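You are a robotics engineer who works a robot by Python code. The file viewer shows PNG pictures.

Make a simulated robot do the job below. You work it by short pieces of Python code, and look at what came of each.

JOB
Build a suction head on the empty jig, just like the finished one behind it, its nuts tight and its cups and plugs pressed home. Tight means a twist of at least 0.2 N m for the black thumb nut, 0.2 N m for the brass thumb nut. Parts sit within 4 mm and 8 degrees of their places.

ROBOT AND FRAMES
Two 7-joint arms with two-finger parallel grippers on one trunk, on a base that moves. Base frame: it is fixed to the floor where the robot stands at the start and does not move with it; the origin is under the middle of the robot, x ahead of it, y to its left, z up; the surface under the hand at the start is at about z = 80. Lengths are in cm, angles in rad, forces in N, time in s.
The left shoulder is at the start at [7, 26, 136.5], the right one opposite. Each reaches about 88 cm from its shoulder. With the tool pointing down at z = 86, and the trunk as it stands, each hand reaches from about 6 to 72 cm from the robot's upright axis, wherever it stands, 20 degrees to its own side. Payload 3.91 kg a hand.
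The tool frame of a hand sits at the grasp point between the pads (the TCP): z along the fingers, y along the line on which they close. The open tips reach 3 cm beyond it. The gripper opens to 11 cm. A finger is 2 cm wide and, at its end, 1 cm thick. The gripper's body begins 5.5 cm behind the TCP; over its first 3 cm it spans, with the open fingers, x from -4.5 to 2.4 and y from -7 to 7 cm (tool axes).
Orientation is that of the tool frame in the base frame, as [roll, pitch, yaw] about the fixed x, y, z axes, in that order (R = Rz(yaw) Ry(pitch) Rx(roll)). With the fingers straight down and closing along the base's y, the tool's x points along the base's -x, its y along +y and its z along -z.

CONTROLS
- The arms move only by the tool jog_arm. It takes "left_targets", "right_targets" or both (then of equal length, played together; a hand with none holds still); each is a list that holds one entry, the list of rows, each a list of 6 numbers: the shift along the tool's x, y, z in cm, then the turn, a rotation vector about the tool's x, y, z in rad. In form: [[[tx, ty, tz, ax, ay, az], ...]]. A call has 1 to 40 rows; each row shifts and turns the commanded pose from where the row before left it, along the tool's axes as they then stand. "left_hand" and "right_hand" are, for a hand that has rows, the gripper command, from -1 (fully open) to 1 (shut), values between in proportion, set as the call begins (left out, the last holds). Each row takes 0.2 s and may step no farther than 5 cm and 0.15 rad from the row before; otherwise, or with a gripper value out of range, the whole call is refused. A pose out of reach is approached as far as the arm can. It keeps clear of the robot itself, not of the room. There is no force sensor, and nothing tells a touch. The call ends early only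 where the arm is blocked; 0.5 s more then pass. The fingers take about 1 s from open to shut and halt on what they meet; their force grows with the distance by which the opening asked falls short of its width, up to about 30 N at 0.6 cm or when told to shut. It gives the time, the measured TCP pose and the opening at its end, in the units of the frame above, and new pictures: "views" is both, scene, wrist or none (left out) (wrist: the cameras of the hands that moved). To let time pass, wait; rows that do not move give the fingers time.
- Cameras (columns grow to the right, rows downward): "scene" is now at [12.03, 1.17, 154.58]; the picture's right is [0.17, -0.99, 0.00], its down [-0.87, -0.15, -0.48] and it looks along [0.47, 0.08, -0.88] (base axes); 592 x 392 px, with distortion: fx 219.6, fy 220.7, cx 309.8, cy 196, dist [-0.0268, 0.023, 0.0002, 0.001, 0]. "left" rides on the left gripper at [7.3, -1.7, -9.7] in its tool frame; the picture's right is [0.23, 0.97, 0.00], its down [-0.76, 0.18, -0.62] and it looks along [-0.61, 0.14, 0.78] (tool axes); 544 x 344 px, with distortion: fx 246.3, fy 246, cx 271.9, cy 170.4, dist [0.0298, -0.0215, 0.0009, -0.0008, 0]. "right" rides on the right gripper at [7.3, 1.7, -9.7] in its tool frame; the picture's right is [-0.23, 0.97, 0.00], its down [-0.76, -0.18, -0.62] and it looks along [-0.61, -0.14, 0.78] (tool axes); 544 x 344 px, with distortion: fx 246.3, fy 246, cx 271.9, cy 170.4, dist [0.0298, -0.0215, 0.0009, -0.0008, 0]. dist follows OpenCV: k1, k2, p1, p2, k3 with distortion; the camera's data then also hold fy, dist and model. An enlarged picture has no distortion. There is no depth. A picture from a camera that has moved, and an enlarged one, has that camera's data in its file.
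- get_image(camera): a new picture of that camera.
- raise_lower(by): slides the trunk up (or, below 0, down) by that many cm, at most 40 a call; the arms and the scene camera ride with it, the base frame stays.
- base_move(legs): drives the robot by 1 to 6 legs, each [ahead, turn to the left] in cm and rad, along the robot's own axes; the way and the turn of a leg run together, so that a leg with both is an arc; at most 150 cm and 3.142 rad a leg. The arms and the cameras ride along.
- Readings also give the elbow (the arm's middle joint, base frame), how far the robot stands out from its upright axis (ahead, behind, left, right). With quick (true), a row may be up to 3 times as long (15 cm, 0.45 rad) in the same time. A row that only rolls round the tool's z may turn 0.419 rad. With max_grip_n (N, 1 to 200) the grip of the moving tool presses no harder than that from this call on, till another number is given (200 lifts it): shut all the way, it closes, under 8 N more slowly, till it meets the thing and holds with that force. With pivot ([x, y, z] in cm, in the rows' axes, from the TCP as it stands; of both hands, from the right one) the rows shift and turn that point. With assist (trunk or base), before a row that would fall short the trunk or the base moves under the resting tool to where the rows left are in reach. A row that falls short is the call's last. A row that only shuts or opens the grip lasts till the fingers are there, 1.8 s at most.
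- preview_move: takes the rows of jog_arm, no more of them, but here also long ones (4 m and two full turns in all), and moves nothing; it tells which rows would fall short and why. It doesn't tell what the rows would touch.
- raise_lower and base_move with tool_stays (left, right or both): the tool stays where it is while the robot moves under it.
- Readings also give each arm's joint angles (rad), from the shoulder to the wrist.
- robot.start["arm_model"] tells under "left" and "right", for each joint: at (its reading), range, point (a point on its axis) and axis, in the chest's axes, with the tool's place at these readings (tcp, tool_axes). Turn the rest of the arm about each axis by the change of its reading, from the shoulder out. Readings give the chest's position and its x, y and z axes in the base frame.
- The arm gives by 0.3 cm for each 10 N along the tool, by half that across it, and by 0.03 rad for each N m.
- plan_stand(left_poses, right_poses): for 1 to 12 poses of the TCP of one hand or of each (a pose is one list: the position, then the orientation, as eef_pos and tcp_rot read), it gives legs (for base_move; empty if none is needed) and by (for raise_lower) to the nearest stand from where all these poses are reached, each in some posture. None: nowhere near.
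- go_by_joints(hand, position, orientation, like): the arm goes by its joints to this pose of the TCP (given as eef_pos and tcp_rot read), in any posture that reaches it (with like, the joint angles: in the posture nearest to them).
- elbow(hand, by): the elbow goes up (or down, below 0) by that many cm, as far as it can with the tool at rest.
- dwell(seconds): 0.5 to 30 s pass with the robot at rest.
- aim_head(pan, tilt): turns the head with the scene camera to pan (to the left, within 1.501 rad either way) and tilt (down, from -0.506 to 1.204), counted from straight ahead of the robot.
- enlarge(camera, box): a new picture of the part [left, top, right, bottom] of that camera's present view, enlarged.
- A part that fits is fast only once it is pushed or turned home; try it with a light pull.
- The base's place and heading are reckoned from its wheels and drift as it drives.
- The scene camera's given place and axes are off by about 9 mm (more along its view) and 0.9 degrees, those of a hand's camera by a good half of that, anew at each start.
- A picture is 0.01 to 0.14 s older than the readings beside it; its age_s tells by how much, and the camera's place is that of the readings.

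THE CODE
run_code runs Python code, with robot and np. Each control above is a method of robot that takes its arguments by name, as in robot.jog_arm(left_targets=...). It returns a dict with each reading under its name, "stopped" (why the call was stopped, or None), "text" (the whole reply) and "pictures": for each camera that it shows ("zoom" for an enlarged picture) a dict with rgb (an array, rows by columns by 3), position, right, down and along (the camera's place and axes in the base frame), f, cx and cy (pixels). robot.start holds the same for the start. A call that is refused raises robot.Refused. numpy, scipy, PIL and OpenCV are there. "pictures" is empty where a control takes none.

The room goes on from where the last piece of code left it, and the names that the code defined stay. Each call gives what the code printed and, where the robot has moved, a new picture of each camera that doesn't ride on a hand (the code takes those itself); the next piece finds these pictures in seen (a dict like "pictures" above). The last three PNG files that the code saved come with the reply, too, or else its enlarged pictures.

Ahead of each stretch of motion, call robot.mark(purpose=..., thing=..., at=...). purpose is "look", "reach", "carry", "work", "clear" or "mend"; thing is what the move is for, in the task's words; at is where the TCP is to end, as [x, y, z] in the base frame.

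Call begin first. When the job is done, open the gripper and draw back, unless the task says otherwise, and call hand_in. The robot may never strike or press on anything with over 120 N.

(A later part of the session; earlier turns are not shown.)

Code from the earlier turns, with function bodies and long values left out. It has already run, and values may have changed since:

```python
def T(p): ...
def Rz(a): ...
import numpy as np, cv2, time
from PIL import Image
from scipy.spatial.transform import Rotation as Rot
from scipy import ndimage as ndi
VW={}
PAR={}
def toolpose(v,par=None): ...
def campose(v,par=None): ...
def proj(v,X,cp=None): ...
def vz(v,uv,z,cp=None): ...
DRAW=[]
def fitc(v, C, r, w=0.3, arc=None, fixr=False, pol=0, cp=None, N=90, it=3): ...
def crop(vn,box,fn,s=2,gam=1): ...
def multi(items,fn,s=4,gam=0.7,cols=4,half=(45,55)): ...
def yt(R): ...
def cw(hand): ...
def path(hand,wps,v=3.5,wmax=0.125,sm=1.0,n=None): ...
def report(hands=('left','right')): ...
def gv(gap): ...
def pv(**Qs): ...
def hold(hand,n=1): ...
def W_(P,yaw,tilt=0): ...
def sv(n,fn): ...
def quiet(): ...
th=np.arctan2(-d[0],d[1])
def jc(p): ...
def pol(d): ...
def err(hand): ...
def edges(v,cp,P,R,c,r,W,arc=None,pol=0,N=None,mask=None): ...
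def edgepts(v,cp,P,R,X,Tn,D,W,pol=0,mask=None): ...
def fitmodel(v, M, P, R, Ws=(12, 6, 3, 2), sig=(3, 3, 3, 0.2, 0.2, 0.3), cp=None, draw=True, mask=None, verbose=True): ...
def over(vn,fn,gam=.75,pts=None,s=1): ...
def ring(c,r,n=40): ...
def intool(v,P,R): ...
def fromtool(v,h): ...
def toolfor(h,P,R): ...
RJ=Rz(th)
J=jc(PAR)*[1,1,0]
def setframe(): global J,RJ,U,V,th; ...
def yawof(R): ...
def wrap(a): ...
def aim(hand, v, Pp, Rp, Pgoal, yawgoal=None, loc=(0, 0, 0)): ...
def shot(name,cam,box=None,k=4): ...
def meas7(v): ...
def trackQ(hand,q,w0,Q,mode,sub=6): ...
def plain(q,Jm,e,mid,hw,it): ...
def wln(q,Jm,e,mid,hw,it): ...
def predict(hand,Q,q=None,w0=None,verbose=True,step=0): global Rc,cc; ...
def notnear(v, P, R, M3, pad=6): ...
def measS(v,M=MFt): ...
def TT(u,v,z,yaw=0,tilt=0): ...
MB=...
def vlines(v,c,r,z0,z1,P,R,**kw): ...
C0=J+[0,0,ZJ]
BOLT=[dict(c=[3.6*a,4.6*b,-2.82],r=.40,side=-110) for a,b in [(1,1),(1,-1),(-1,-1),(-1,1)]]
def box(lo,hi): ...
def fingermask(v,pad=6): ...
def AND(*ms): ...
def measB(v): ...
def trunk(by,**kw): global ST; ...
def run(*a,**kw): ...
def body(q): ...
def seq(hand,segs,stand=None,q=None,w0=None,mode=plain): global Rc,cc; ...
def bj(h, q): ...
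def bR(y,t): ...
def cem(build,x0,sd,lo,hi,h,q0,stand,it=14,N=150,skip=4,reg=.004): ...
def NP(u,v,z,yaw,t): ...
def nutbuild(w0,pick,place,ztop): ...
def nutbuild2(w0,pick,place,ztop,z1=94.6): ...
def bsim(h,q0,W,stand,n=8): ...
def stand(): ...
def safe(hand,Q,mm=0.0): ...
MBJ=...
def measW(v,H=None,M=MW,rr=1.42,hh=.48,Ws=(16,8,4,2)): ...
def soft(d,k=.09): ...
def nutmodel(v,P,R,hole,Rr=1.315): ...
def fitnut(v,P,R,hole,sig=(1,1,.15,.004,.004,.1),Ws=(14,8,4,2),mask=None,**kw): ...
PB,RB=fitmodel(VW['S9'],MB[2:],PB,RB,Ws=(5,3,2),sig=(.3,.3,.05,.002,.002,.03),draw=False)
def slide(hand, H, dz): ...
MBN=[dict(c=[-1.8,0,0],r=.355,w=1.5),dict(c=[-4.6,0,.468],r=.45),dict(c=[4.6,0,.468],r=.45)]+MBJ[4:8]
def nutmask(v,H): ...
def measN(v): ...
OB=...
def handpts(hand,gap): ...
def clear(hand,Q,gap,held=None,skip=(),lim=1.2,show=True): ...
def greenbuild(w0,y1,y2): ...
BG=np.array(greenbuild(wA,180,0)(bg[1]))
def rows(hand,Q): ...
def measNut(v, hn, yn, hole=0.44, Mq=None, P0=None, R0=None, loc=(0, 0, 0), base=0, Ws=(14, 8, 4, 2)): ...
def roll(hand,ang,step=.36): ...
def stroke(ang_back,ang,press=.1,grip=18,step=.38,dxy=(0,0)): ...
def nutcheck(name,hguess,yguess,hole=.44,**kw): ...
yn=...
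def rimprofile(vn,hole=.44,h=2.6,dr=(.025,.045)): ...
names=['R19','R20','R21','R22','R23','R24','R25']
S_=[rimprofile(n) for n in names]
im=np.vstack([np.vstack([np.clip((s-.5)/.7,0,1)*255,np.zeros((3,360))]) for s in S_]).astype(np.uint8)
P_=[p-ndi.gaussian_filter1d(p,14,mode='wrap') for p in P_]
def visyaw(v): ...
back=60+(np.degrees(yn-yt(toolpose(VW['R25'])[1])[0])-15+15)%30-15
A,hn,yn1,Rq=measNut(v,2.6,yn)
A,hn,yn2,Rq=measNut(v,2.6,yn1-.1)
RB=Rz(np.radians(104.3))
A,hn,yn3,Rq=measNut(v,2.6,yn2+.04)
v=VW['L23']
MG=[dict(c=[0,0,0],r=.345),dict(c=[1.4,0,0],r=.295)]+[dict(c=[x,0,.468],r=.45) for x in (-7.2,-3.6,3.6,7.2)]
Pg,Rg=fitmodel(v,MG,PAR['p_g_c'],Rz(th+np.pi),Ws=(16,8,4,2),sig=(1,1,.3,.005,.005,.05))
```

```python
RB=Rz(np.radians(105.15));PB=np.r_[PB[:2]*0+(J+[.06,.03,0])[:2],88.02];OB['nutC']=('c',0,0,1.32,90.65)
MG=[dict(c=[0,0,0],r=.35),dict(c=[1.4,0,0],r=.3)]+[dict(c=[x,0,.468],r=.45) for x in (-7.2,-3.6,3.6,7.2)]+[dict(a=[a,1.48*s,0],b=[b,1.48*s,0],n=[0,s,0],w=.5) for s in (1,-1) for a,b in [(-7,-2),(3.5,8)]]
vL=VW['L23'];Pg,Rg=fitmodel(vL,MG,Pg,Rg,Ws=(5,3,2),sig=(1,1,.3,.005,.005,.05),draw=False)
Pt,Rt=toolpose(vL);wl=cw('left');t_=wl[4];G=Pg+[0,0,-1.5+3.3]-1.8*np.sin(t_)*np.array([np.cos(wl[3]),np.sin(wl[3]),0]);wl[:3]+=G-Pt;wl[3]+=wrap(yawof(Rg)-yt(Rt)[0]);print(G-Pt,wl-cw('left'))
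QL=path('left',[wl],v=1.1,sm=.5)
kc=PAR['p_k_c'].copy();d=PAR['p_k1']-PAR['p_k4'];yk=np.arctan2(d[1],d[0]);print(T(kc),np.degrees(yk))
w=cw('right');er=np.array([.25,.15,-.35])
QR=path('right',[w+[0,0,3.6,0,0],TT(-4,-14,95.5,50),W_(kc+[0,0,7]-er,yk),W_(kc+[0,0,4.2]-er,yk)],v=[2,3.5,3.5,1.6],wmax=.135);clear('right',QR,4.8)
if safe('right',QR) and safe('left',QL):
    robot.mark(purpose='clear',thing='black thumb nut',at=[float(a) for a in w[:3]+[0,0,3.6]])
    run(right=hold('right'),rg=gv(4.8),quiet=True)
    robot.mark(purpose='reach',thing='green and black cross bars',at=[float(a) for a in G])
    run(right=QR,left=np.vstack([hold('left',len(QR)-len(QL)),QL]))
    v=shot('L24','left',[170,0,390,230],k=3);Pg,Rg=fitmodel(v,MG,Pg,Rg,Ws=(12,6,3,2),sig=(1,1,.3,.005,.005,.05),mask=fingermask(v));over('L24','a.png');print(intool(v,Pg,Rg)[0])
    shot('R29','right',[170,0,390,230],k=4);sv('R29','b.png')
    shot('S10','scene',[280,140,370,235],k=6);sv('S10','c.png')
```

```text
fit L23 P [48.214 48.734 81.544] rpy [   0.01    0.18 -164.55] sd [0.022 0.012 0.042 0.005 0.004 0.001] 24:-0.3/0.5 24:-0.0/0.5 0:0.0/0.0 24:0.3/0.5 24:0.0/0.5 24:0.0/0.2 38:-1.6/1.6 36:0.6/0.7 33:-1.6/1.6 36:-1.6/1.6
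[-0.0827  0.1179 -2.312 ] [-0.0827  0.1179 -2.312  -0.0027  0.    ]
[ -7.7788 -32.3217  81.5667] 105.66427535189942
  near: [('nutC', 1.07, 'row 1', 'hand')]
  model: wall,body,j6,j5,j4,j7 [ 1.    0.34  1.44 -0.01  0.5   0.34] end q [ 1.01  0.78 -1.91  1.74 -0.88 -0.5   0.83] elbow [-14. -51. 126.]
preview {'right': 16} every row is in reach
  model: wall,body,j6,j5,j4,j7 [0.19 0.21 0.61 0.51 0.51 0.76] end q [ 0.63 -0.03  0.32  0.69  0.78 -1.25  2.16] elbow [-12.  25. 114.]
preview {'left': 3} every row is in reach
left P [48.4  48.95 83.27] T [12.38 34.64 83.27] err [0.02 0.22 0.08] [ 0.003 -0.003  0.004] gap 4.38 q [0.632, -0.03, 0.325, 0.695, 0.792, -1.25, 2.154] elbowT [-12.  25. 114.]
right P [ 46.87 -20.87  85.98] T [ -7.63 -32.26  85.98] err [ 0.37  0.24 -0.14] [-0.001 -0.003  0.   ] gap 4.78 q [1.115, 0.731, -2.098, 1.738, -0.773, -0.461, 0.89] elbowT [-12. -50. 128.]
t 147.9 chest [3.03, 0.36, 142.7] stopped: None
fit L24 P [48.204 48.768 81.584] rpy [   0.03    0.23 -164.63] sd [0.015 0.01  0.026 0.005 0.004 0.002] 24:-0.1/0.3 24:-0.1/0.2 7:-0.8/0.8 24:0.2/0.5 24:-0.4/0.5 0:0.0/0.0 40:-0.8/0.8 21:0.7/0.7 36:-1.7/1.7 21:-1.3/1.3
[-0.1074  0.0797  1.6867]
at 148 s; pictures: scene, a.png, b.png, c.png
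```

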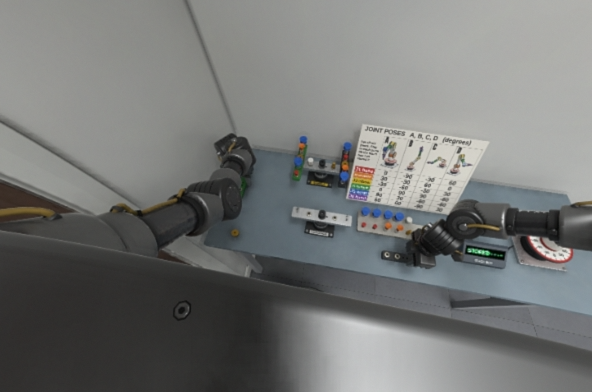

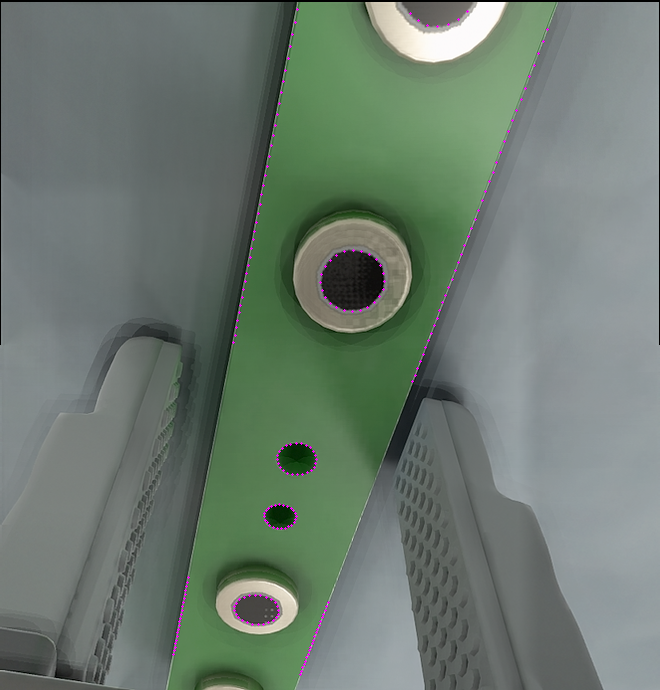

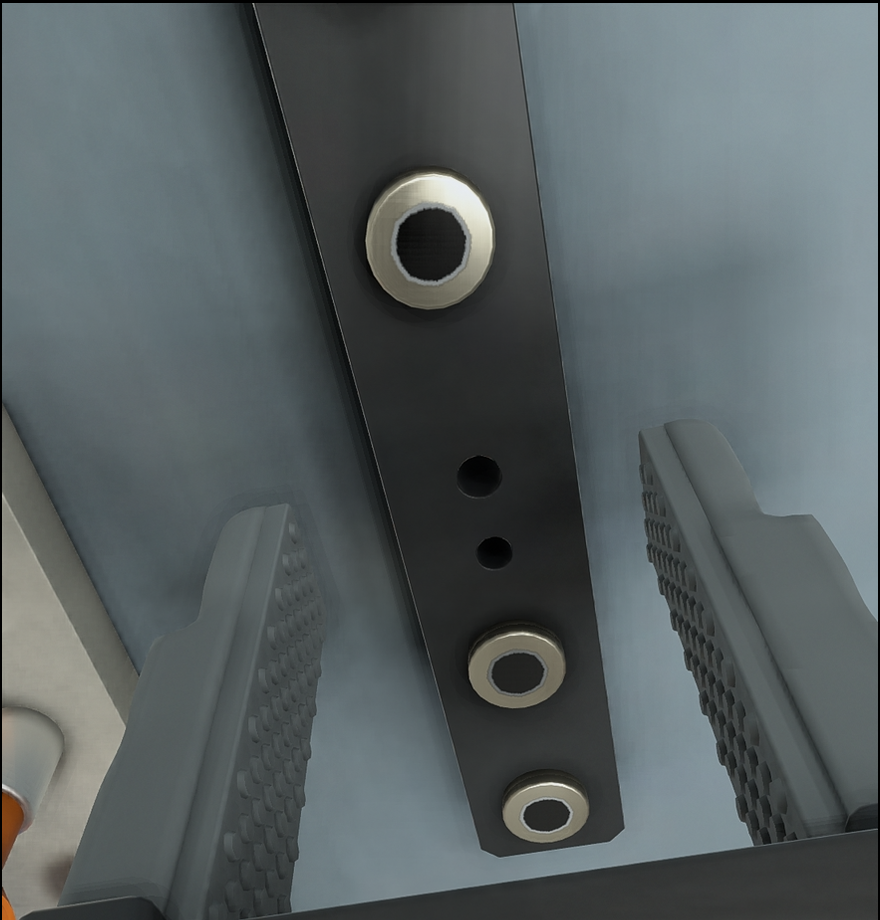

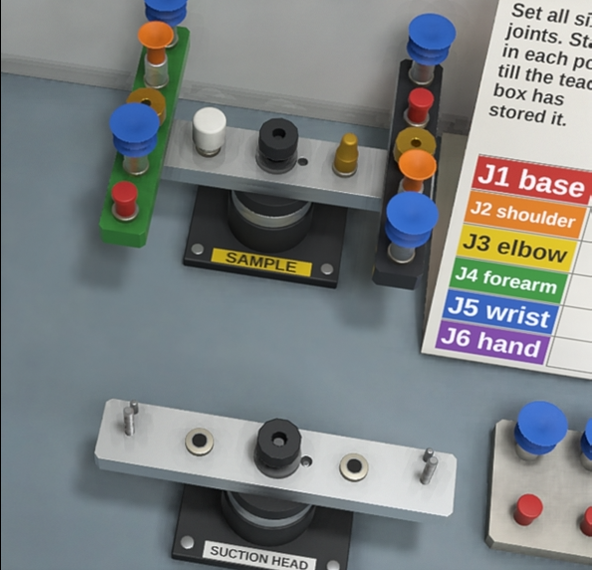

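```python
import inspect
for cam in ['scene','left','right']:
    r=robot.get_image(camera=cam); im=r['pictures'][cam]['rgb']
    Image.fromarray(im).resize((im.shape[1]*2,im.shape[0]*2),Image.LANCZOS).save(f'now_{cam}.png')
report()
print(cw('left'),cw('right'),Pg,np.degrees(yawof(Rg)),PB,np.degrees(yawof(RB)),J,np.degrees(th))
print(MG)
print(list(VW.keys()))
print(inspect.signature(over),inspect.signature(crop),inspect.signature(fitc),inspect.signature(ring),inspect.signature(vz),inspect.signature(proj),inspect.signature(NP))
```

```text
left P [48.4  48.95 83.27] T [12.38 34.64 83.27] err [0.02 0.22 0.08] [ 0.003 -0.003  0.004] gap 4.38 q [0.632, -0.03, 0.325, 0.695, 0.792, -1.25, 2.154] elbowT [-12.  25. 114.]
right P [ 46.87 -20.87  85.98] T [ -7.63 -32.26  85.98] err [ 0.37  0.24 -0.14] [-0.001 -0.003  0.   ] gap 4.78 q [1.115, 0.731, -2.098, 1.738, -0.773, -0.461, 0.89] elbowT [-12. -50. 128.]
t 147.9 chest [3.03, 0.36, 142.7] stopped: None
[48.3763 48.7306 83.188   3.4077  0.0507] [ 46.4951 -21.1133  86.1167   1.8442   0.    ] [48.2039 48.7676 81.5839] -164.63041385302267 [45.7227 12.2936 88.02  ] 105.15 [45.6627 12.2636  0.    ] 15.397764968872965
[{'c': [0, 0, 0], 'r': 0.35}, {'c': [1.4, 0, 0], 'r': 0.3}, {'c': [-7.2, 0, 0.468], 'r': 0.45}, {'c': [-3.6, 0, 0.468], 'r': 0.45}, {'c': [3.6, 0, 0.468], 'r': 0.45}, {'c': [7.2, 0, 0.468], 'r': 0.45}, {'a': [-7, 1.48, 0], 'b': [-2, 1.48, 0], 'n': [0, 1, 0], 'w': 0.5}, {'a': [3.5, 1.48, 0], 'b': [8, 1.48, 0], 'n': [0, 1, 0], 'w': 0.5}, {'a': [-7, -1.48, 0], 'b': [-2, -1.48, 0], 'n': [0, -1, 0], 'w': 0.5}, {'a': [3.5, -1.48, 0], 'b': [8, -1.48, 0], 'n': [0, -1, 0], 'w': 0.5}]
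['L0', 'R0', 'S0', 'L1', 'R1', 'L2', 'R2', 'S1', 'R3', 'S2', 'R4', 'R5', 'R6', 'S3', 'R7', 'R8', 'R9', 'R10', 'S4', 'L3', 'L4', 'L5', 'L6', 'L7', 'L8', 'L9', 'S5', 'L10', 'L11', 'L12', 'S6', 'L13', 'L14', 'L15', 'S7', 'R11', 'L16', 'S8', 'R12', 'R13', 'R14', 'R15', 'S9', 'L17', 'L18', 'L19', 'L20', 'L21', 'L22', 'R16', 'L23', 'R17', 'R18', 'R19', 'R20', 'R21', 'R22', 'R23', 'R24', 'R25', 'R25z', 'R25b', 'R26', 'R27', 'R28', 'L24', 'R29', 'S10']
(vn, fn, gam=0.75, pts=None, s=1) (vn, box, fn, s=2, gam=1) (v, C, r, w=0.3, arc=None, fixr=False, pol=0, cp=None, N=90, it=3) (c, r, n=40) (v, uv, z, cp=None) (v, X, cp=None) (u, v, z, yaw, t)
at 148 s; pictures: now_scene.png, now_left.png, now_right.png
```

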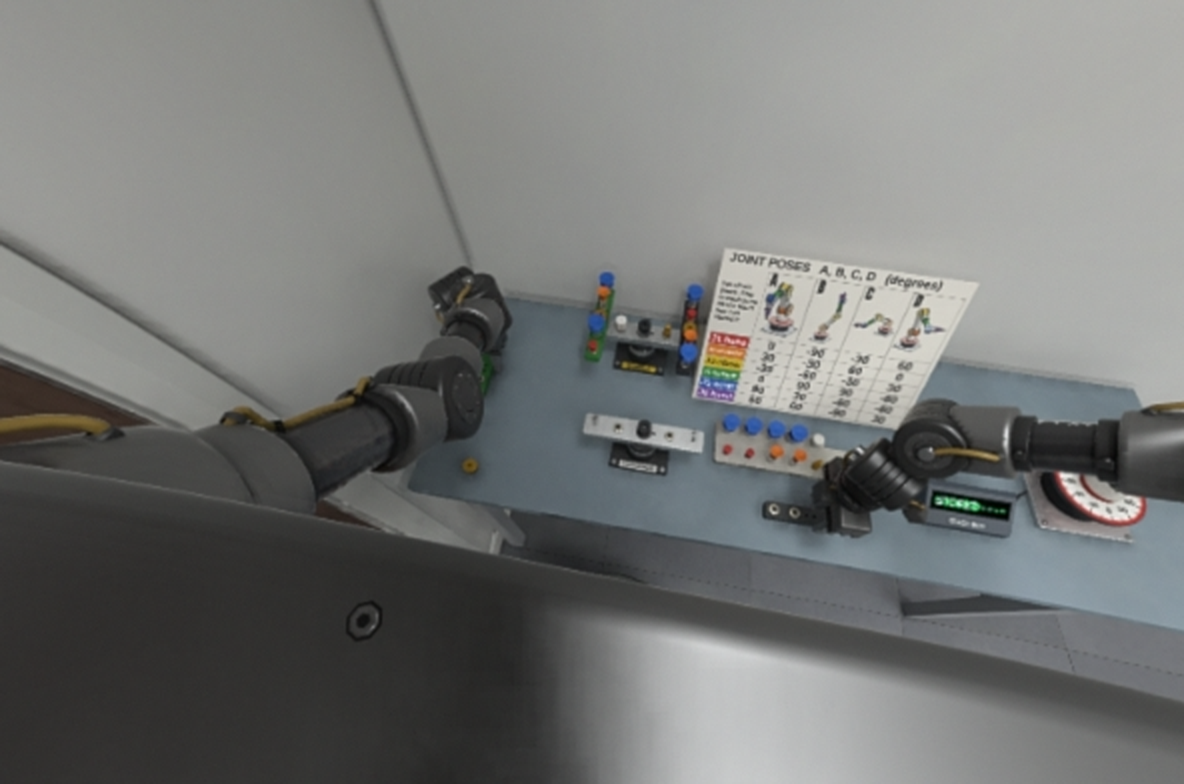

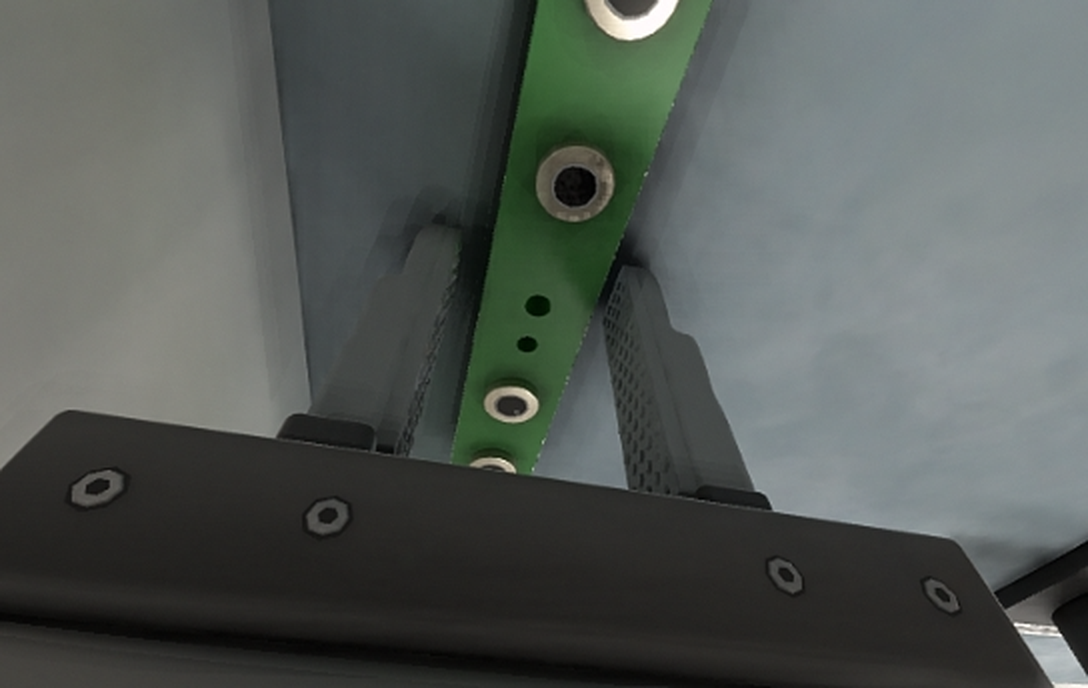

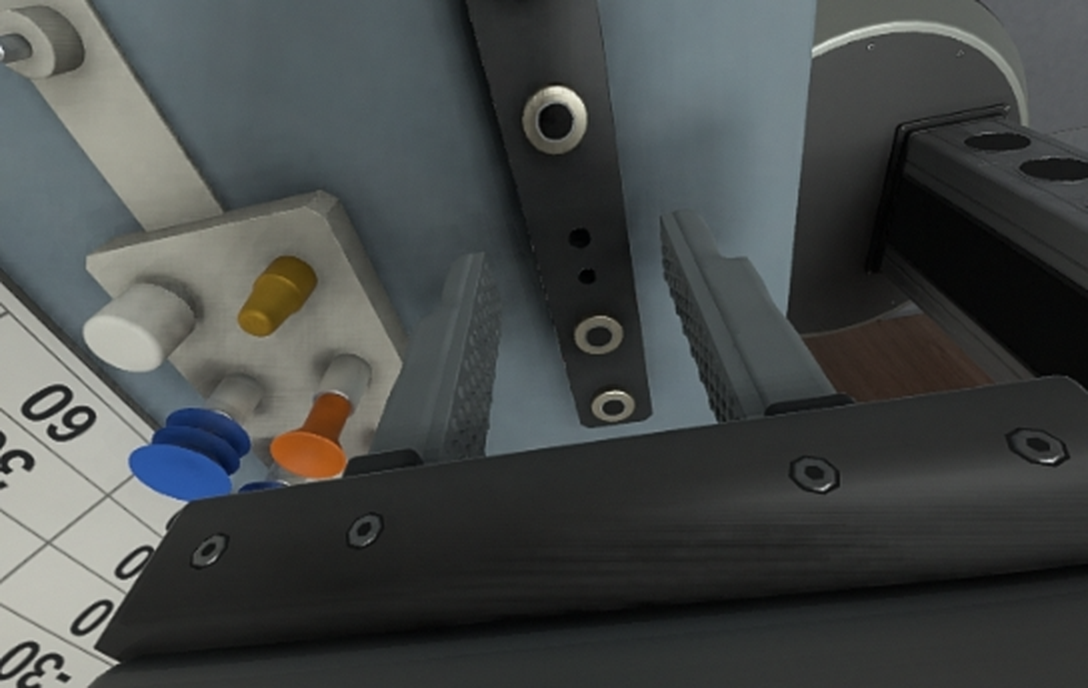

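```python
v=VW['R29'];print(kc,yk,np.degrees(yk) if abs(yk)<7 else yk)
Pk0=np.array([kc[0],kc[1],81.5]);Rk0=Rz(yk if abs(yk)<7 else np.radians(yk))
Pk,Rk=fitmodel(v,MG,Pk0,Rk0,Ws=(16,8,4,2),sig=(1,1,.3,.003,.003,.05),mask=fingermask(v))
print(Pk,T(Pk),np.degrees(yawof(Rk)));Hk=intool(v,Pk,Rk);print(Hk[0],np.degrees(Rot.from_matrix(Hk[1]).as_euler('xyz')))
over('R29','o.png')
sv('S0','s0.png')
```

```text
[ 46.7451 -20.9633  81.5667] 1.8441895066245348 105.66427535189942
fit R29 P [ 46.791 -21.016  81.587] rpy [  0.01   0.06 105.64] sd [0.006 0.017 0.032 0.003 0.003 0.001] 24:0.4/0.5 24:0.2/0.2 0:0.0/0.0 24:0.0/0.5 24:0.0/0.4 17:0.0/0.2 30:-0.6/0.6 36:-0.4/0.4 36:-2.3/2.3 36:-0.3/0.3
[ 46.7914 -21.0156  81.587 ] [ -7.7481 -32.3844  81.587 ] 105.64466361240866
[0.044  0.183  4.3967] [-179.8137    0.0073 -179.9324]
at 148 s; pictures: o.png, s0.png
```

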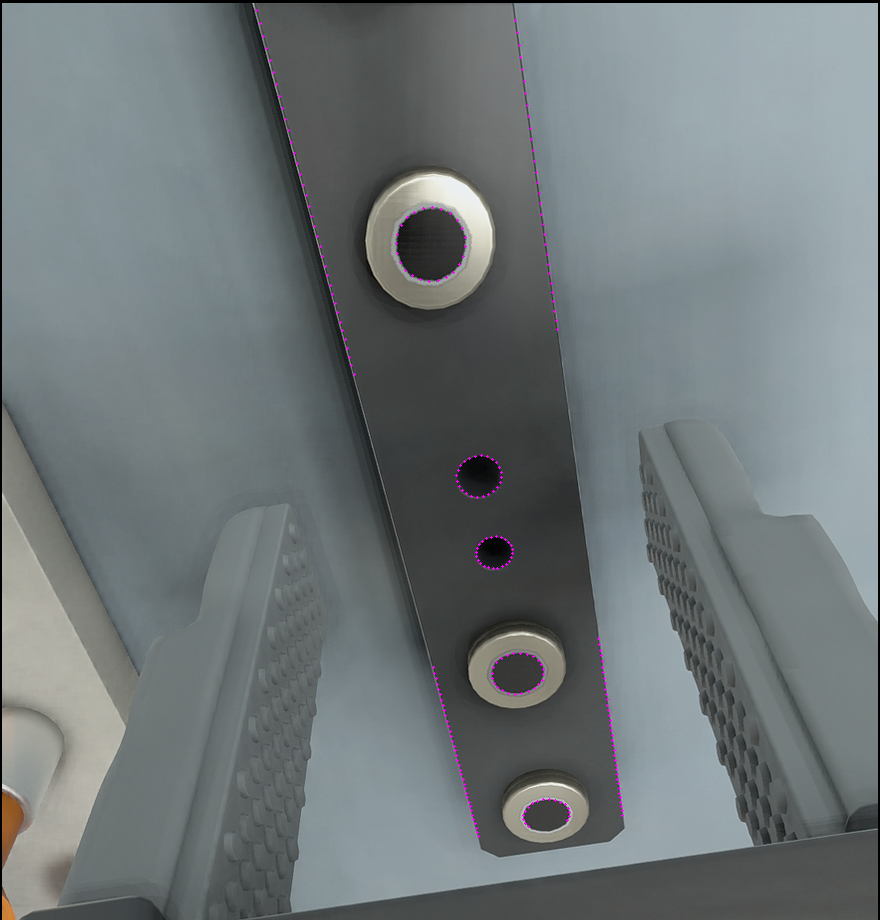

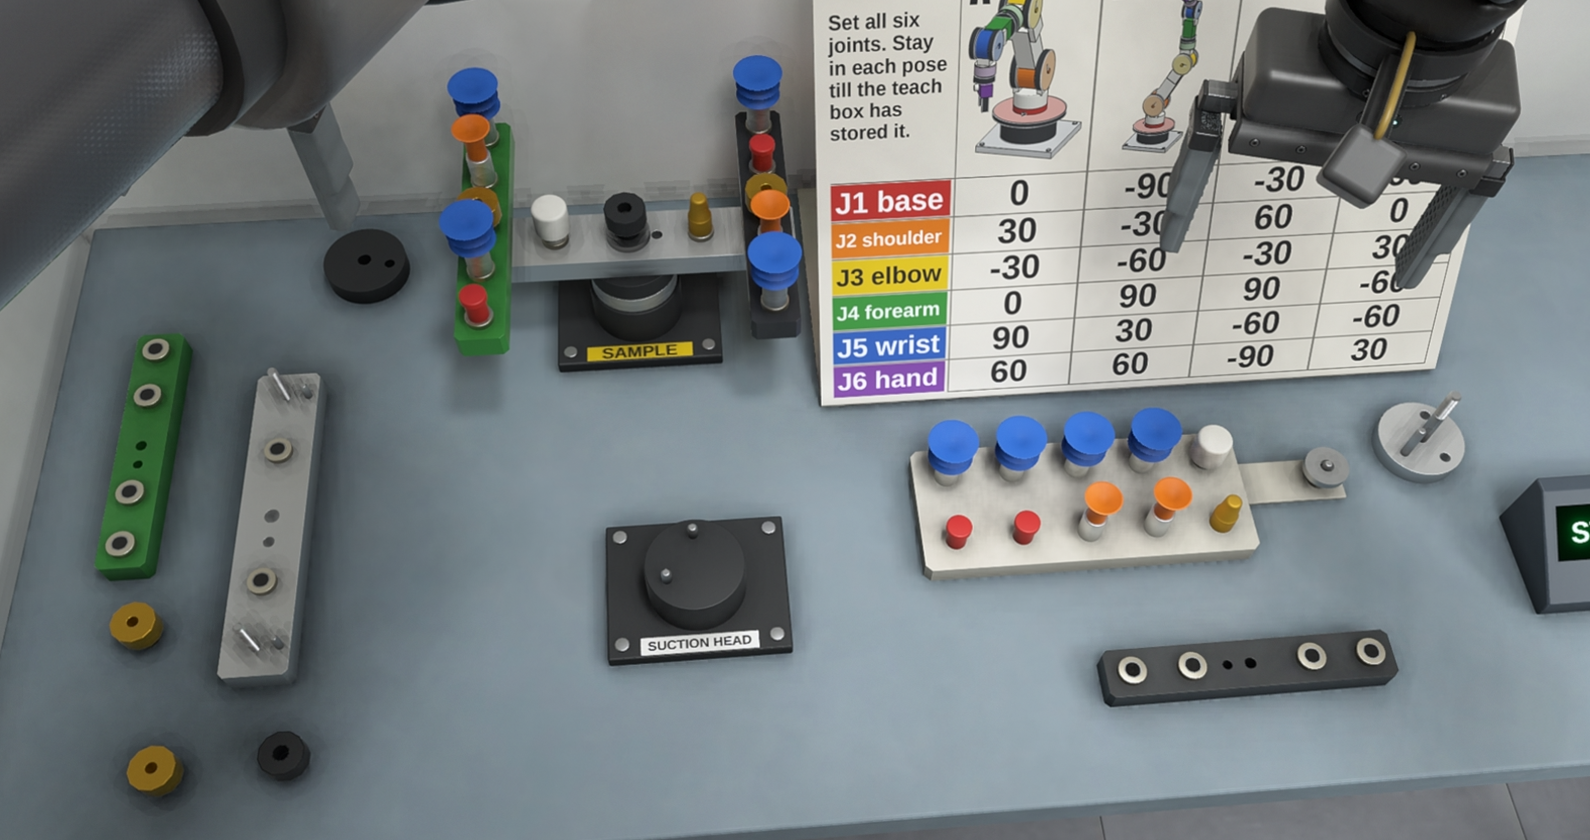

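```python
Pt,Rt=toolpose(VW['R29']);w=cw('right');w1=w.copy();w1[:3]+=Rt@np.array([0.044,0.183,4.397-1.78])
Q=path('right',[w1],v=1.2);print(Q.round(2));print(safe('right',Q))
robot.mark(purpose='reach',thing='green bar and black bar',at=list(w1[:3]))
run(left=hold('left',len(Q)),right=Q,lg=1,max_grip_n=200)
v=shot('R30','right',[170,0,390,230],k=4)
Pk,Rk=fitmodel(v,MG,Pk,Rk,Ws=(16,8,4,2),sig=(1,1,.3,.003,.003,.05),mask=fingermask(v))
Hk=intool(v,Pk,Rk);print(Hk[0],np.degrees(Rot.from_matrix(Hk[1]).as_euler('xyz')))
v=shot('L25','left',[170,0,390,230],k=4)
Pg,Rg=fitmodel(v,MG,Pg,Rg,Ws=(16,8,4,2),sig=(1,1,.3,.01,.01,.05),mask=fingermask(v))
Hg=intool(v,Pg,Rg);print(Hg[0],np.degrees(Rot.from_matrix(Hg[1]).as_euler('xyz')))
over('R30','o.png');over('L25','o2.png')
```

```text
[[ 46.48 -21.12  85.91   1.84   0.  ]
 [ 46.42 -21.16  84.81   1.84   0.  ]
 [ 46.35 -21.2   83.71   1.84   0.  ]
 [ 46.34 -21.21  83.5    1.84   0.  ]]
  model: wall,body,j6,j5,j4,j7 [1.   1.08 1.49 0.61 0.61 2.03] end q [ 1.06  0.71 -2.11  1.67 -0.71 -0.45  0.84] elbow [-12. -49. 127.]
preview {'right': 4} every row is in reach
True
left P [48.37 48.92 83.25] T [12.34 34.62 83.25] err [-0.01  0.19  0.06] [ 0.003 -0.002  0.002] gap 2.96 q [0.632, -0.03, 0.33, 0.688, 0.784, -1.243, 2.155] elbowT [-12.  25. 114.]
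right P [ 46.73 -21.07  83.14] T [ -7.82 -32.42  83.14] err [ 0.39  0.14 -0.36] [-0.001 -0.003  0.002] gap 4.78 q [1.066, 0.698, -2.122, 1.646, -0.698, -0.442, 0.838] elbowT [-12. -49. 127.]
t 149.0 chest [3.11, 0.36, 142.97] stopped: None
fit R30 P [ 46.707 -20.972  81.552] rpy [  0.01   0.12 105.7 ] sd [0.006 0.017 0.027 0.003 0.003 0.001] 24:0.5/0.6 24:0.2/0.2 0:0.0/0.0 24:0.3/0.6 24:-0.0/0.3 0:0.0/0.0 34:-0.3/0.3 11:-0.2/0.2 39:-2.3/2.3 11:-0.0/0.0
[-0.1517  0.0401  1.6649] [-179.8428   -0.0423 -179.8939]
fit L25 P [48.151 48.823 81.552] rpy [   0.06    0.39 -164.6 ] sd [0.015 0.009 0.025 0.008 0.004 0.001] 24:-0.2/0.4 24:-0.2/0.4 7:-1.1/1.1 24:0.1/0.9 24:-0.0/0.3 0:0.0/0.0 40:-0.6/0.7 21:0.6/0.6 36:-1.8/1.8 0:0.0/0.0
[-0.1171 -0.0096  1.6586] [-179.7901   -3.1353  179.9015]
at 149 s; pictures: scene, o.png, o2.png
```

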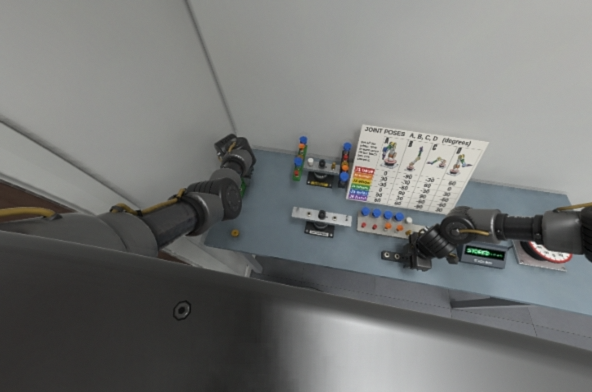

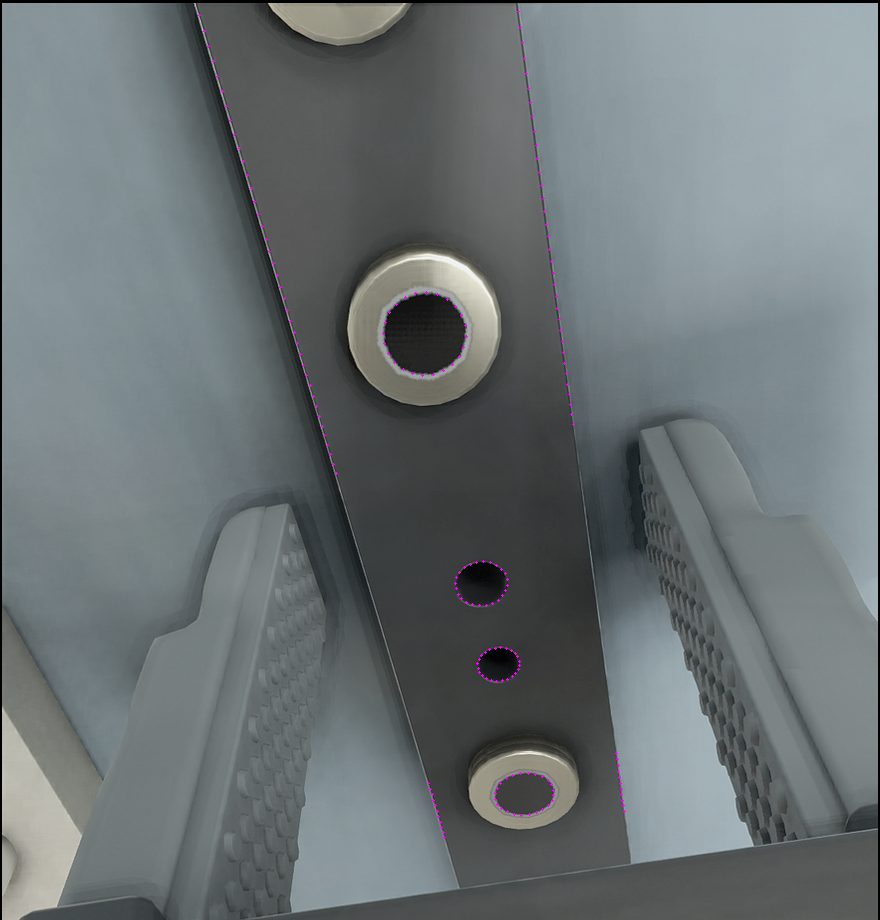

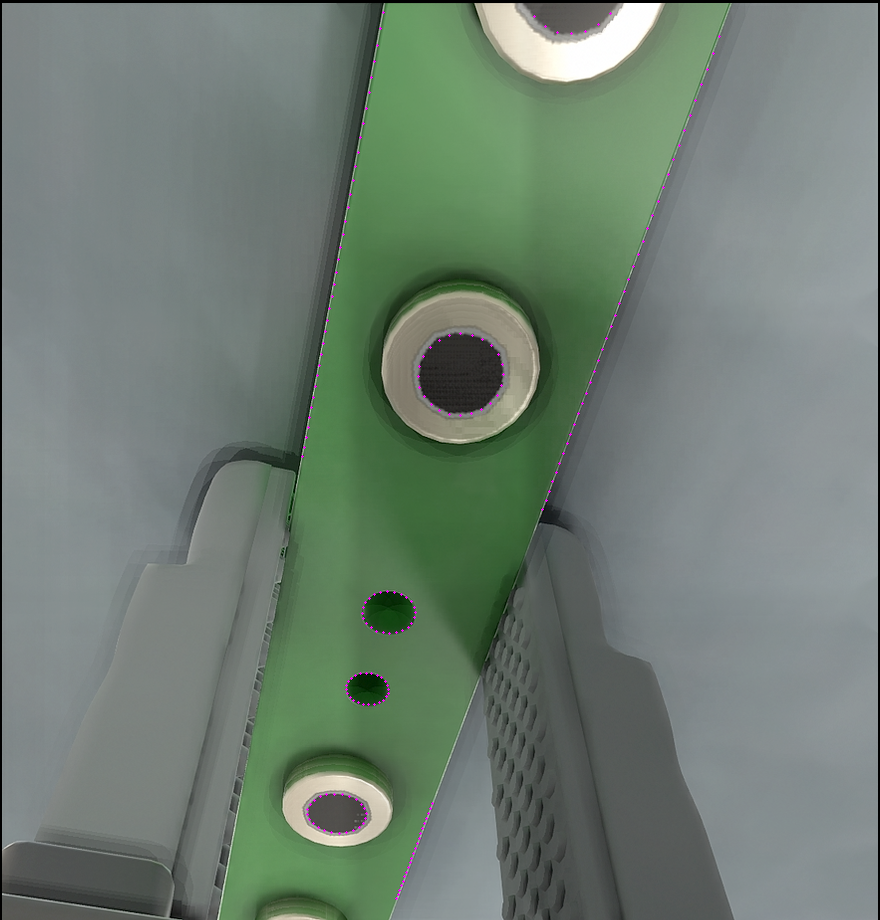

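```python
run(right=hold('right'),rg=1)
def barpts(H):
    p=np.array([[x,y,z] for x in np.linspace(-8.75,8.75,15) for y in (-1.48,0,1.48) for z in (0,-1.5)]);return p@H[1].T+H[0]
v=shot('R31','right',[170,0,390,230],k=4)
Pk,Rk=fitmodel(v,MG,Pk,Rk,Ws=(16,8,4,2),sig=(1,1,.3,.003,.003,.05),mask=fingermask(v))
Hk=intool(v,Pk,Rk);print(Hk[0],np.degrees(Rot.from_matrix(Hk[1]).as_euler('xyz')))
# goal poses of the bars (top centre), hovering 0.9 above the stud tips
SL=PB+RB@[8.8,0,0];SR=PB+RB@[-8.8,0,0];yb=yawof(RB)-np.pi/2
print(T(SL),T(SR),np.degrees(yb))
print(toolfor(Hg,SL+[0,0,3+.9+1.5],Rz(yb)));print(toolfor(Hk,SR+[0,0,3+.9+1.5],Rz(yb)))
```

```text
right P [ 46.75 -21.08  83.16] T [ -7.81 -32.44  83.16] err [ 0.41  0.13 -0.34] [-0.001 -0.003  0.002] gap 2.94 q [1.066, 0.698, -2.121, 1.648, -0.698, -0.442, 0.838] elbowT [-12. -49. 126.]
t 149.7 chest [3.13, 0.35, 142.96] stopped: None
fit R31 P [ 46.77  -20.968  81.561] rpy [  0.     0.17 105.73] sd [0.006 0.017 0.027 0.003 0.003 0.001] 24:0.4/0.6 24:0.3/0.3 0:0.0/0.0 24:0.4/0.6 24:-0.0/0.3 0:0.0/0.0 34:-0.3/0.3 11:-0.3/0.3 39:-1.9/1.9 11:0.0/0.1
[-0.1528 -0.004   1.6765] [-179.8385   -0.1014 -179.9261]
[ 0.1039  8.8129 88.02  ] [ 0.0278 -8.7869 88.02  ] 15.150000000000011
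(array([43.2183, 20.7489, 95.0697]), array([[-0.9642, -0.2597,  0.0537],
       [-0.2595,  0.9657,  0.0108],
       [-0.0547, -0.0036, -0.9985]]))
(array([47.8699,  3.767 , 95.0963]), array([[-0.9649, -0.2626,  0.0024],
       [-0.2626,  0.9649, -0.0023],
       [-0.0018, -0.0028, -1.    ]]))
at 150 s; pictures: scene, 663_zoom.png, 664_zoom.png, 665_zoom.png
```

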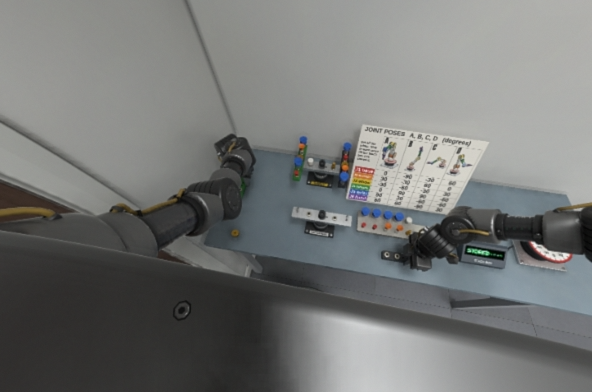

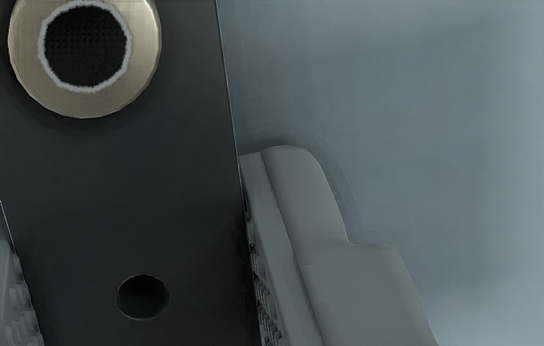

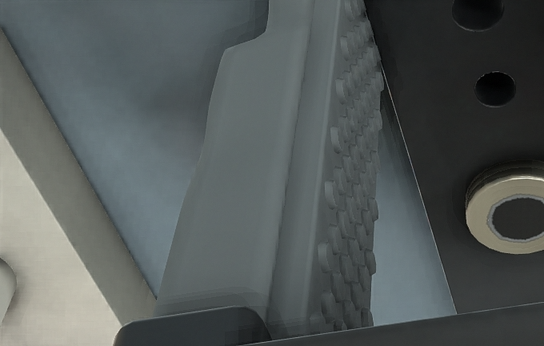

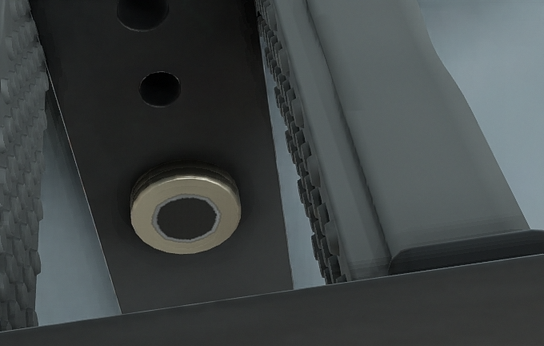

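```python
Pl,Rl=toolfor(Hg,SL+[0,0,3+.9+1.5],Rz(yb));Pr,Rr_=toolfor(Hk,SR+[0,0,3+.9+1.5],Rz(yb))
wl=cw('left');wr=cw('right')
gl=W_(Pl-[-.02,.2,.05],yb,0.054);gr=W_(Pr-[.3,.2,-.3],yb,0)
WL=[wl+[0,0,3.8,0,0],BG[6],BG[7],gl]
WR=[wr+[0,0,3.8,0,0],TT(-6.5,-25,93,55),TT(-2,-14,95.6,10),gr]
QL=path('left',WL);QR=path('right',WR);print(len(QL),len(QR))
QR=path('right',WR,n=len(QL))
print(np.c_[np.array([T(q[:3]) for q in QL]),np.degrees(QL[:,3]-th),np.array([T(q[:3]) for q in QR]),np.degrees(QR[:,3]-th)].round(1))
clear('left',QL,3,held=barpts(Hg),skip=('green',),lim=2);clear('right',QR,3,held=barpts(Hk),skip=('blackbar',),lim=2)
print(safe('left',QL),safe('right',QR))
pv(left=QL,right=QR)
```

```text
29 16
[[ 12.3  34.4  83.7 179.8  -8.2 -32.4  83.6  90.3]
 [ 12.2  34.3  86.4 179.1  -8.2 -32.4  84.2  90.3]
 [ 11.6  33.   87.7 173.3  -8.2 -32.4  85.7  90.1]
 [ 10.7  31.3  88.5 166.1  -8.2 -32.1  87.2  88.8]
 [  9.9  29.7  89.2 159.   -8.  -31.5  88.   85.6]
 [  9.1  28.1  90.  151.8  -7.8 -30.7  88.7  81.8]
 [  8.3  26.5  90.8 144.7  -7.6 -29.8  89.3  77.9]
 [  7.5  24.9  91.5 137.5  -7.4 -29.   89.9  74. ]
 [  6.9  23.7  92.  130.4  -7.2 -28.2  90.6  70. ]
 [  6.6  23.1  92.2 123.2  -7.  -27.4  91.2  66.1]
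 [  6.4  22.5  92.4 116.   -6.9 -26.5  91.8  62.2]
 [  6.1  22.   92.6 108.9  -6.7 -25.7  92.5  58.3]
 [  5.9  21.4  92.7 101.7  -6.4 -24.8  93.   54.4]
 [  5.6  20.9  92.9  94.6  -6.  -23.9  93.3  50.5]
 [  5.4  20.3  93.1  87.4  -5.7 -22.9  93.5  46.6]
 [  5.1  19.7  93.3  80.2  -5.3 -22.   93.7  42.7]
 [  4.9  19.2  93.4  73.1  -4.9 -21.   93.9  38.8]
 [  4.6  18.6  93.6  65.9  -4.5 -20.1  94.2  34.9]
 [  4.4  18.1  93.8  58.8  -4.1 -19.1  94.4  31. ]
 [  4.1  17.5  93.9  51.6  -3.7 -18.2  94.6  27.1]
 [  3.9  17.   94.1  44.4  -3.3 -17.2  94.8  23.2]
 [  3.6  16.4  94.3  37.3  -2.9 -16.3  95.1  19.3]
 [  3.3  15.8  94.4  30.1  -2.5 -15.3  95.3  15.4]
 [  3.1  15.3  94.6  23.   -2.1 -14.2  95.5  11.5]
 [  2.8  14.7  94.8  15.8  -1.6 -12.8  95.5   7.7]
 [  2.5  14.   94.9   8.8  -1.1 -11.   95.5   4.1]
 [  1.4  11.8  95.    3.8  -0.7  -9.6  95.4   1.1]
 [  0.1   9.1  95.    0.3  -0.5  -8.9  95.4  -0.1]
 [ -0.1   8.6  95.   -0.2  -0.5  -8.9  95.4  -0.2]]
  near: [('studL', 0.78, 'row 19', 'held'), ('pinL', 1.72, 'row 18', 'held'), ('sampleG', 1.26, 'row 25', 'held')]
  near: [('studR', 1.22, 'row 28', 'held')]
  model: wall,body,j6,j5,j4,j7 [0.07 0.1  0.06 0.28 0.52 0.78] end q [ 0.2   0.01 -0.59  1.76  0.29 -1.89  0.32] elbow [-27.  24. 106.]
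preview {'left': 29} every row is in reach
  model: wall,body,j6,j5,j4,j7 [ 1.    0.57  1.47  0.09  0.45 -0.03] end q [ 1.2   0.2  -1.78  1.6  -1.29 -0.37  2.95] elbow [ -3. -31. 129.]
preview {'right': 29} every row is in reach
True True
preview {'left': 29, 'right': 29} every row is in reach
at 150 s; pictures: scene
```

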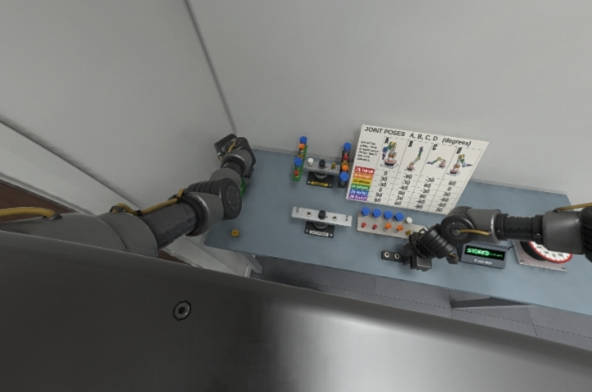

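```python
WL=[wl+[0,0,3.8,0,0],BG[6]+[0,0,1.2,0,0],TT(2.0,14,96.2,6.6,.052),gl]
QL=path('left',WL);QR=path('right',WR,n=len(QL))
a=clear('left',QL,3,held=barpts(Hg),skip=('green',),lim=2);b=clear('right',QR,3,held=barpts(Hk),skip=('blackbar',),lim=2)
ok=safe('left',QL) and safe('right',QR);pv(left=QL,right=QR)
if ok and min(a,b)>.7:
    robot.mark(purpose='carry',thing='green bar and black bar',at=list(gl[:3]))
    run(left=QL,right=QR)
    shot('L26','left',[170,0,390,230],k=4);shot('R32','right',[170,0,390,230],k=4)
    for cam in ['left','right']:
        im=robot.get_image(camera=cam)['pictures'][cam]['rgb'];Image.fromarray(im).resize((1088,688),Image.LANCZOS).save(f'now_{cam}.png')
```

```text
near: [('studL', 0.87, 'row 28', 'held'), ('sampleG', 1.88, 'row 25', 'held')]
  near: [('studR', 1.22, 'row 28', 'held')]
  model: wall,body,j6,j5,j4,j7 [0.05 0.12 0.02 0.26 0.52 0.78] end q [ 0.21  0.02 -0.62  1.75  0.35 -1.89  0.29] elbow [-26.  25. 106.]
preview {'left': 29} every row is in reach
  model: wall,body,j6,j5,j4,j7 [ 1.    0.57  1.47  0.09  0.45 -0.03] end q [ 1.2   0.2  -1.78  1.6  -1.29 -0.37  2.95] elbow [ -3. -31. 129.]
preview {'right': 29} every row is in reach
preview {'left': 29, 'right': 29} every row is in reach
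left P [43.14 20.69 95.07] T [-0.19  8.79 95.07] err [-0.1   0.14  0.05] [0.003 0.002 0.006] gap 2.96 q [0.202, 0.014, -0.592, 1.766, 0.291, -1.895, 0.323] elbowT [-27.  24. 106.]
right P [47.93  3.66 95.22] T [-0.1  -8.9  95.22] err [ 0.36  0.09 -0.18] [0.003 0.002 0.005] gap 2.94 q [1.194, 0.201, -1.765, 1.588, -1.302, -0.374, 2.929] elbowT [ -3. -31. 128.]
t 156.2 chest [3.29, 0.53, 142.72] stopped: None
at 156 s; pictures: scene, now_left.png, now_right.png
```

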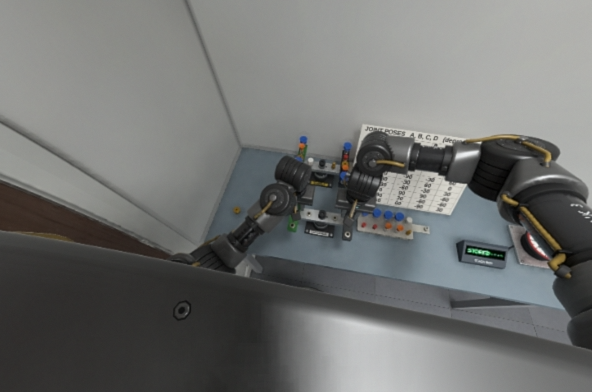

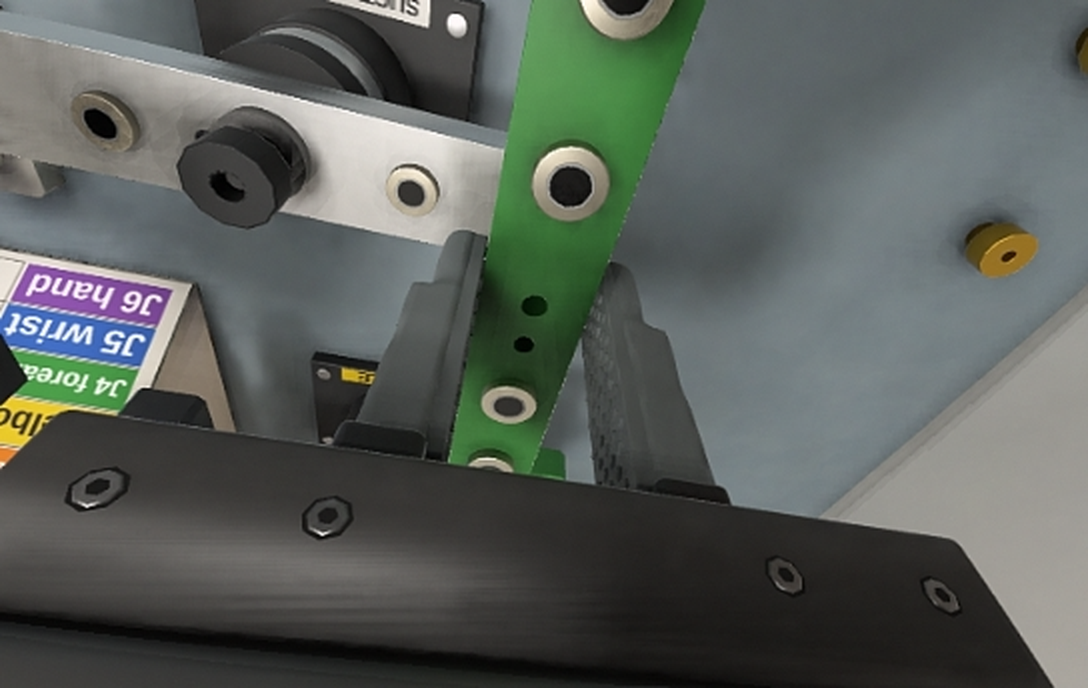

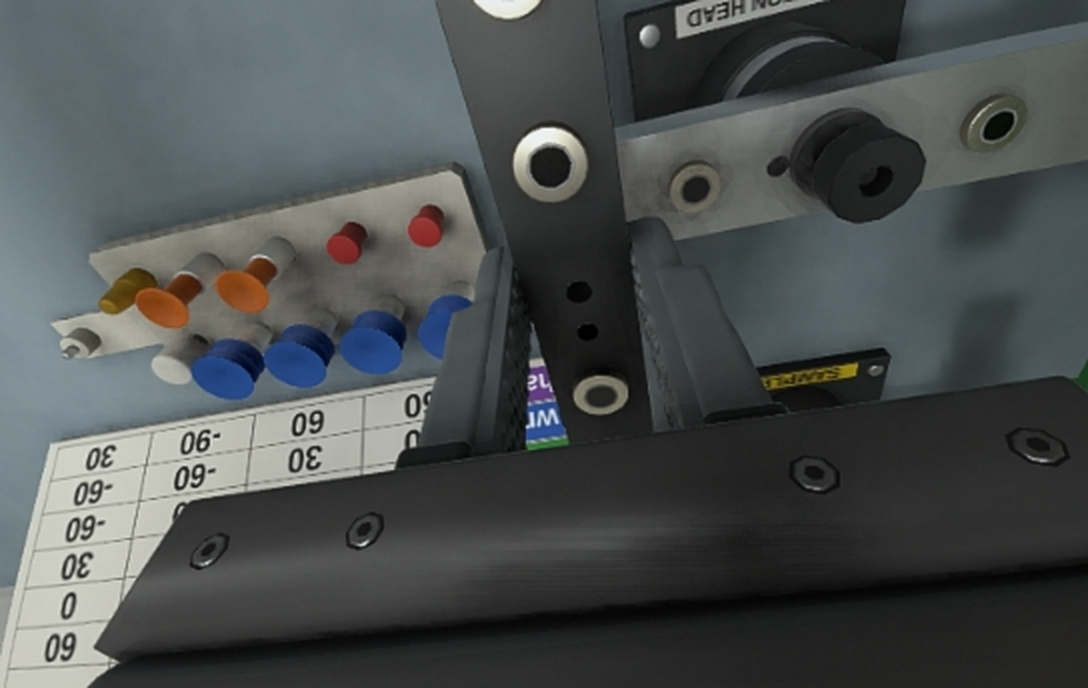

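```python
print(len(MB),len(MBN),len(MBJ));print(MBN);print(MBJ[len(MBN):] if len(MBJ)>len(MBN) else MBJ)
def barmask(v,H):
    P,R=fromtool(v,H);return AND(notnear(v,P,R,box([-8.75,-1.5,-1.5],[8.75,1.5,0]),8),fingermask(v))
def measBar(hand,name,H,side):
    v=shot(name,hand,[0,0,380,230] if hand=='left' else [200,0,544,230],k=4)
    P,R=fromtool(v,H);P,R=fitmodel(v,MG,P,R,Ws=(12,6,3,2),sig=(.3,.3,.05,.004,.01,.02),mask=fingermask(v));H2=intool(v,P,R)
    print(' in hand',H2[0],np.degrees(Rot.from_matrix(H2[1]).as_euler('xyz')).round(2))
    Pq,Rq=fitmodel(v,MBJ,PB,RB,Ws=(16,8,4,2),sig=(.5,.5,.4,.005,.005,.02),mask=barmask(v,H2))
    S=Pq+Rq@[side*8.8,0,0];Rb=Rq@Rz(-np.pi/2)
    print(' bar in seat frame',(Rb.T@(P-S)).round(3),'rpy',np.degrees(Rot.from_matrix(Rb.T@R).as_euler('xyz')).round(2))
    return v,H2,P,R,S,Rb
ml=measBar('left','L26',Hg,1);mr=measBar('right','R32',Hk,-1)
over('L26','o.png');over('R32','o2.png')
```

```text
8 7 9
[{'c': [-1.8, 0, 0], 'r': 0.355, 'w': 1.5}, {'c': [-4.6, 0, 0.468], 'r': 0.45}, {'c': [4.6, 0, 0.468], 'r': 0.45}, {'a': [-10, 1.99, 0], 'b': [-0.1, 1.99, 0], 'n': [0, 1, 0], 'w': 0.6}, {'a': [0, 1.99, 0], 'b': [10, 1.99, 0], 'n': [0, 1, 0], 'w': 0.6}, {'a': [-10, -1.99, 0], 'b': [-0.1, -1.99, 0], 'n': [0, -1, 0], 'w': 0.6}, {'a': [0, -1.99, 0], 'b': [10, -1.99, 0], 'n': [0, -1, 0], 'w': 0.6}]
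[{'a': [0, -1.99, 0], 'b': [10, -1.99, 0], 'n': [0, -1, 0], 'w': 0.6}, {'a': [10.55, -1.5, 0], 'b': [10.55, 1.5, 0], 'n': [1, 0, 0], 'w': 0.3}]
fit L26 P [43.366 20.751 93.432] rpy [ 0.26 -0.11 15.6 ] sd [0.009 0.007 0.015 0.004 0.003 0.001] 24:0.2/0.3 24:0.1/0.6 7:-0.5/0.5 24:0.3/0.8 24:0.0/0.3 0:0.0/0.0 40:0.1/0.1 21:0.6/0.6 36:-0.2/0.2 0:0.0/0.0
 in hand [-0.1229 -0.0128  1.6682] [-179.86   -2.96  179.87]
fit L26 P [45.844 12.225 88.025] rpy [  0.03   0.03 105.26] sd [0.025 0.017 0.042 0.004 0.005 0.002] 23:1.3/2.2 24:0.1/0.7 12:1.2/1.7 12:0.1/0.5 41:-0.1/0.2 43:0.2/0.2 40:-0.0/0.3 30:0.2/0.2 0:0.0/0.0
 bar in seat frame [-0.15   0.075  5.412] rpy [ 0.3  -0.14  0.34]
fit R32 P [48.08   3.651 93.567] rpy [ 0.32  0.3  15.32] sd [0.015 0.005 0.023 0.004 0.004 0.001] 24:0.4/0.5 24:0.3/0.4 0:0.0/0.0 24:0.5/0.6 24:-0.0/0.3 0:0.0/0.0 34:-0.3/0.3 11:0.2/0.2 39:-0.2/0.2 12:0.1/0.1
 in hand [-0.1469 -0.0034  1.6643] [-179.81   -0.28 -179.91]
fit R32 P [45.819 12.201 88.06 ] rpy [  0.01  -0.1  105.34] sd [0.014 0.025 0.043 0.004 0.004 0.002] 24:-0.4/1.6 22:0.5/0.5 12:0.3/0.4 12:0.1/0.3 41:0.4/0.4 40:-0.4/1.2 26:-0.1/0.1 35:-0.2/0.3 0:0.0/0.0
 bar in seat frame [-0.083 -0.033  5.523] rpy [ 0.22  0.3  -0.03]
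at 156 s; pictures: o.png, o2.png
```

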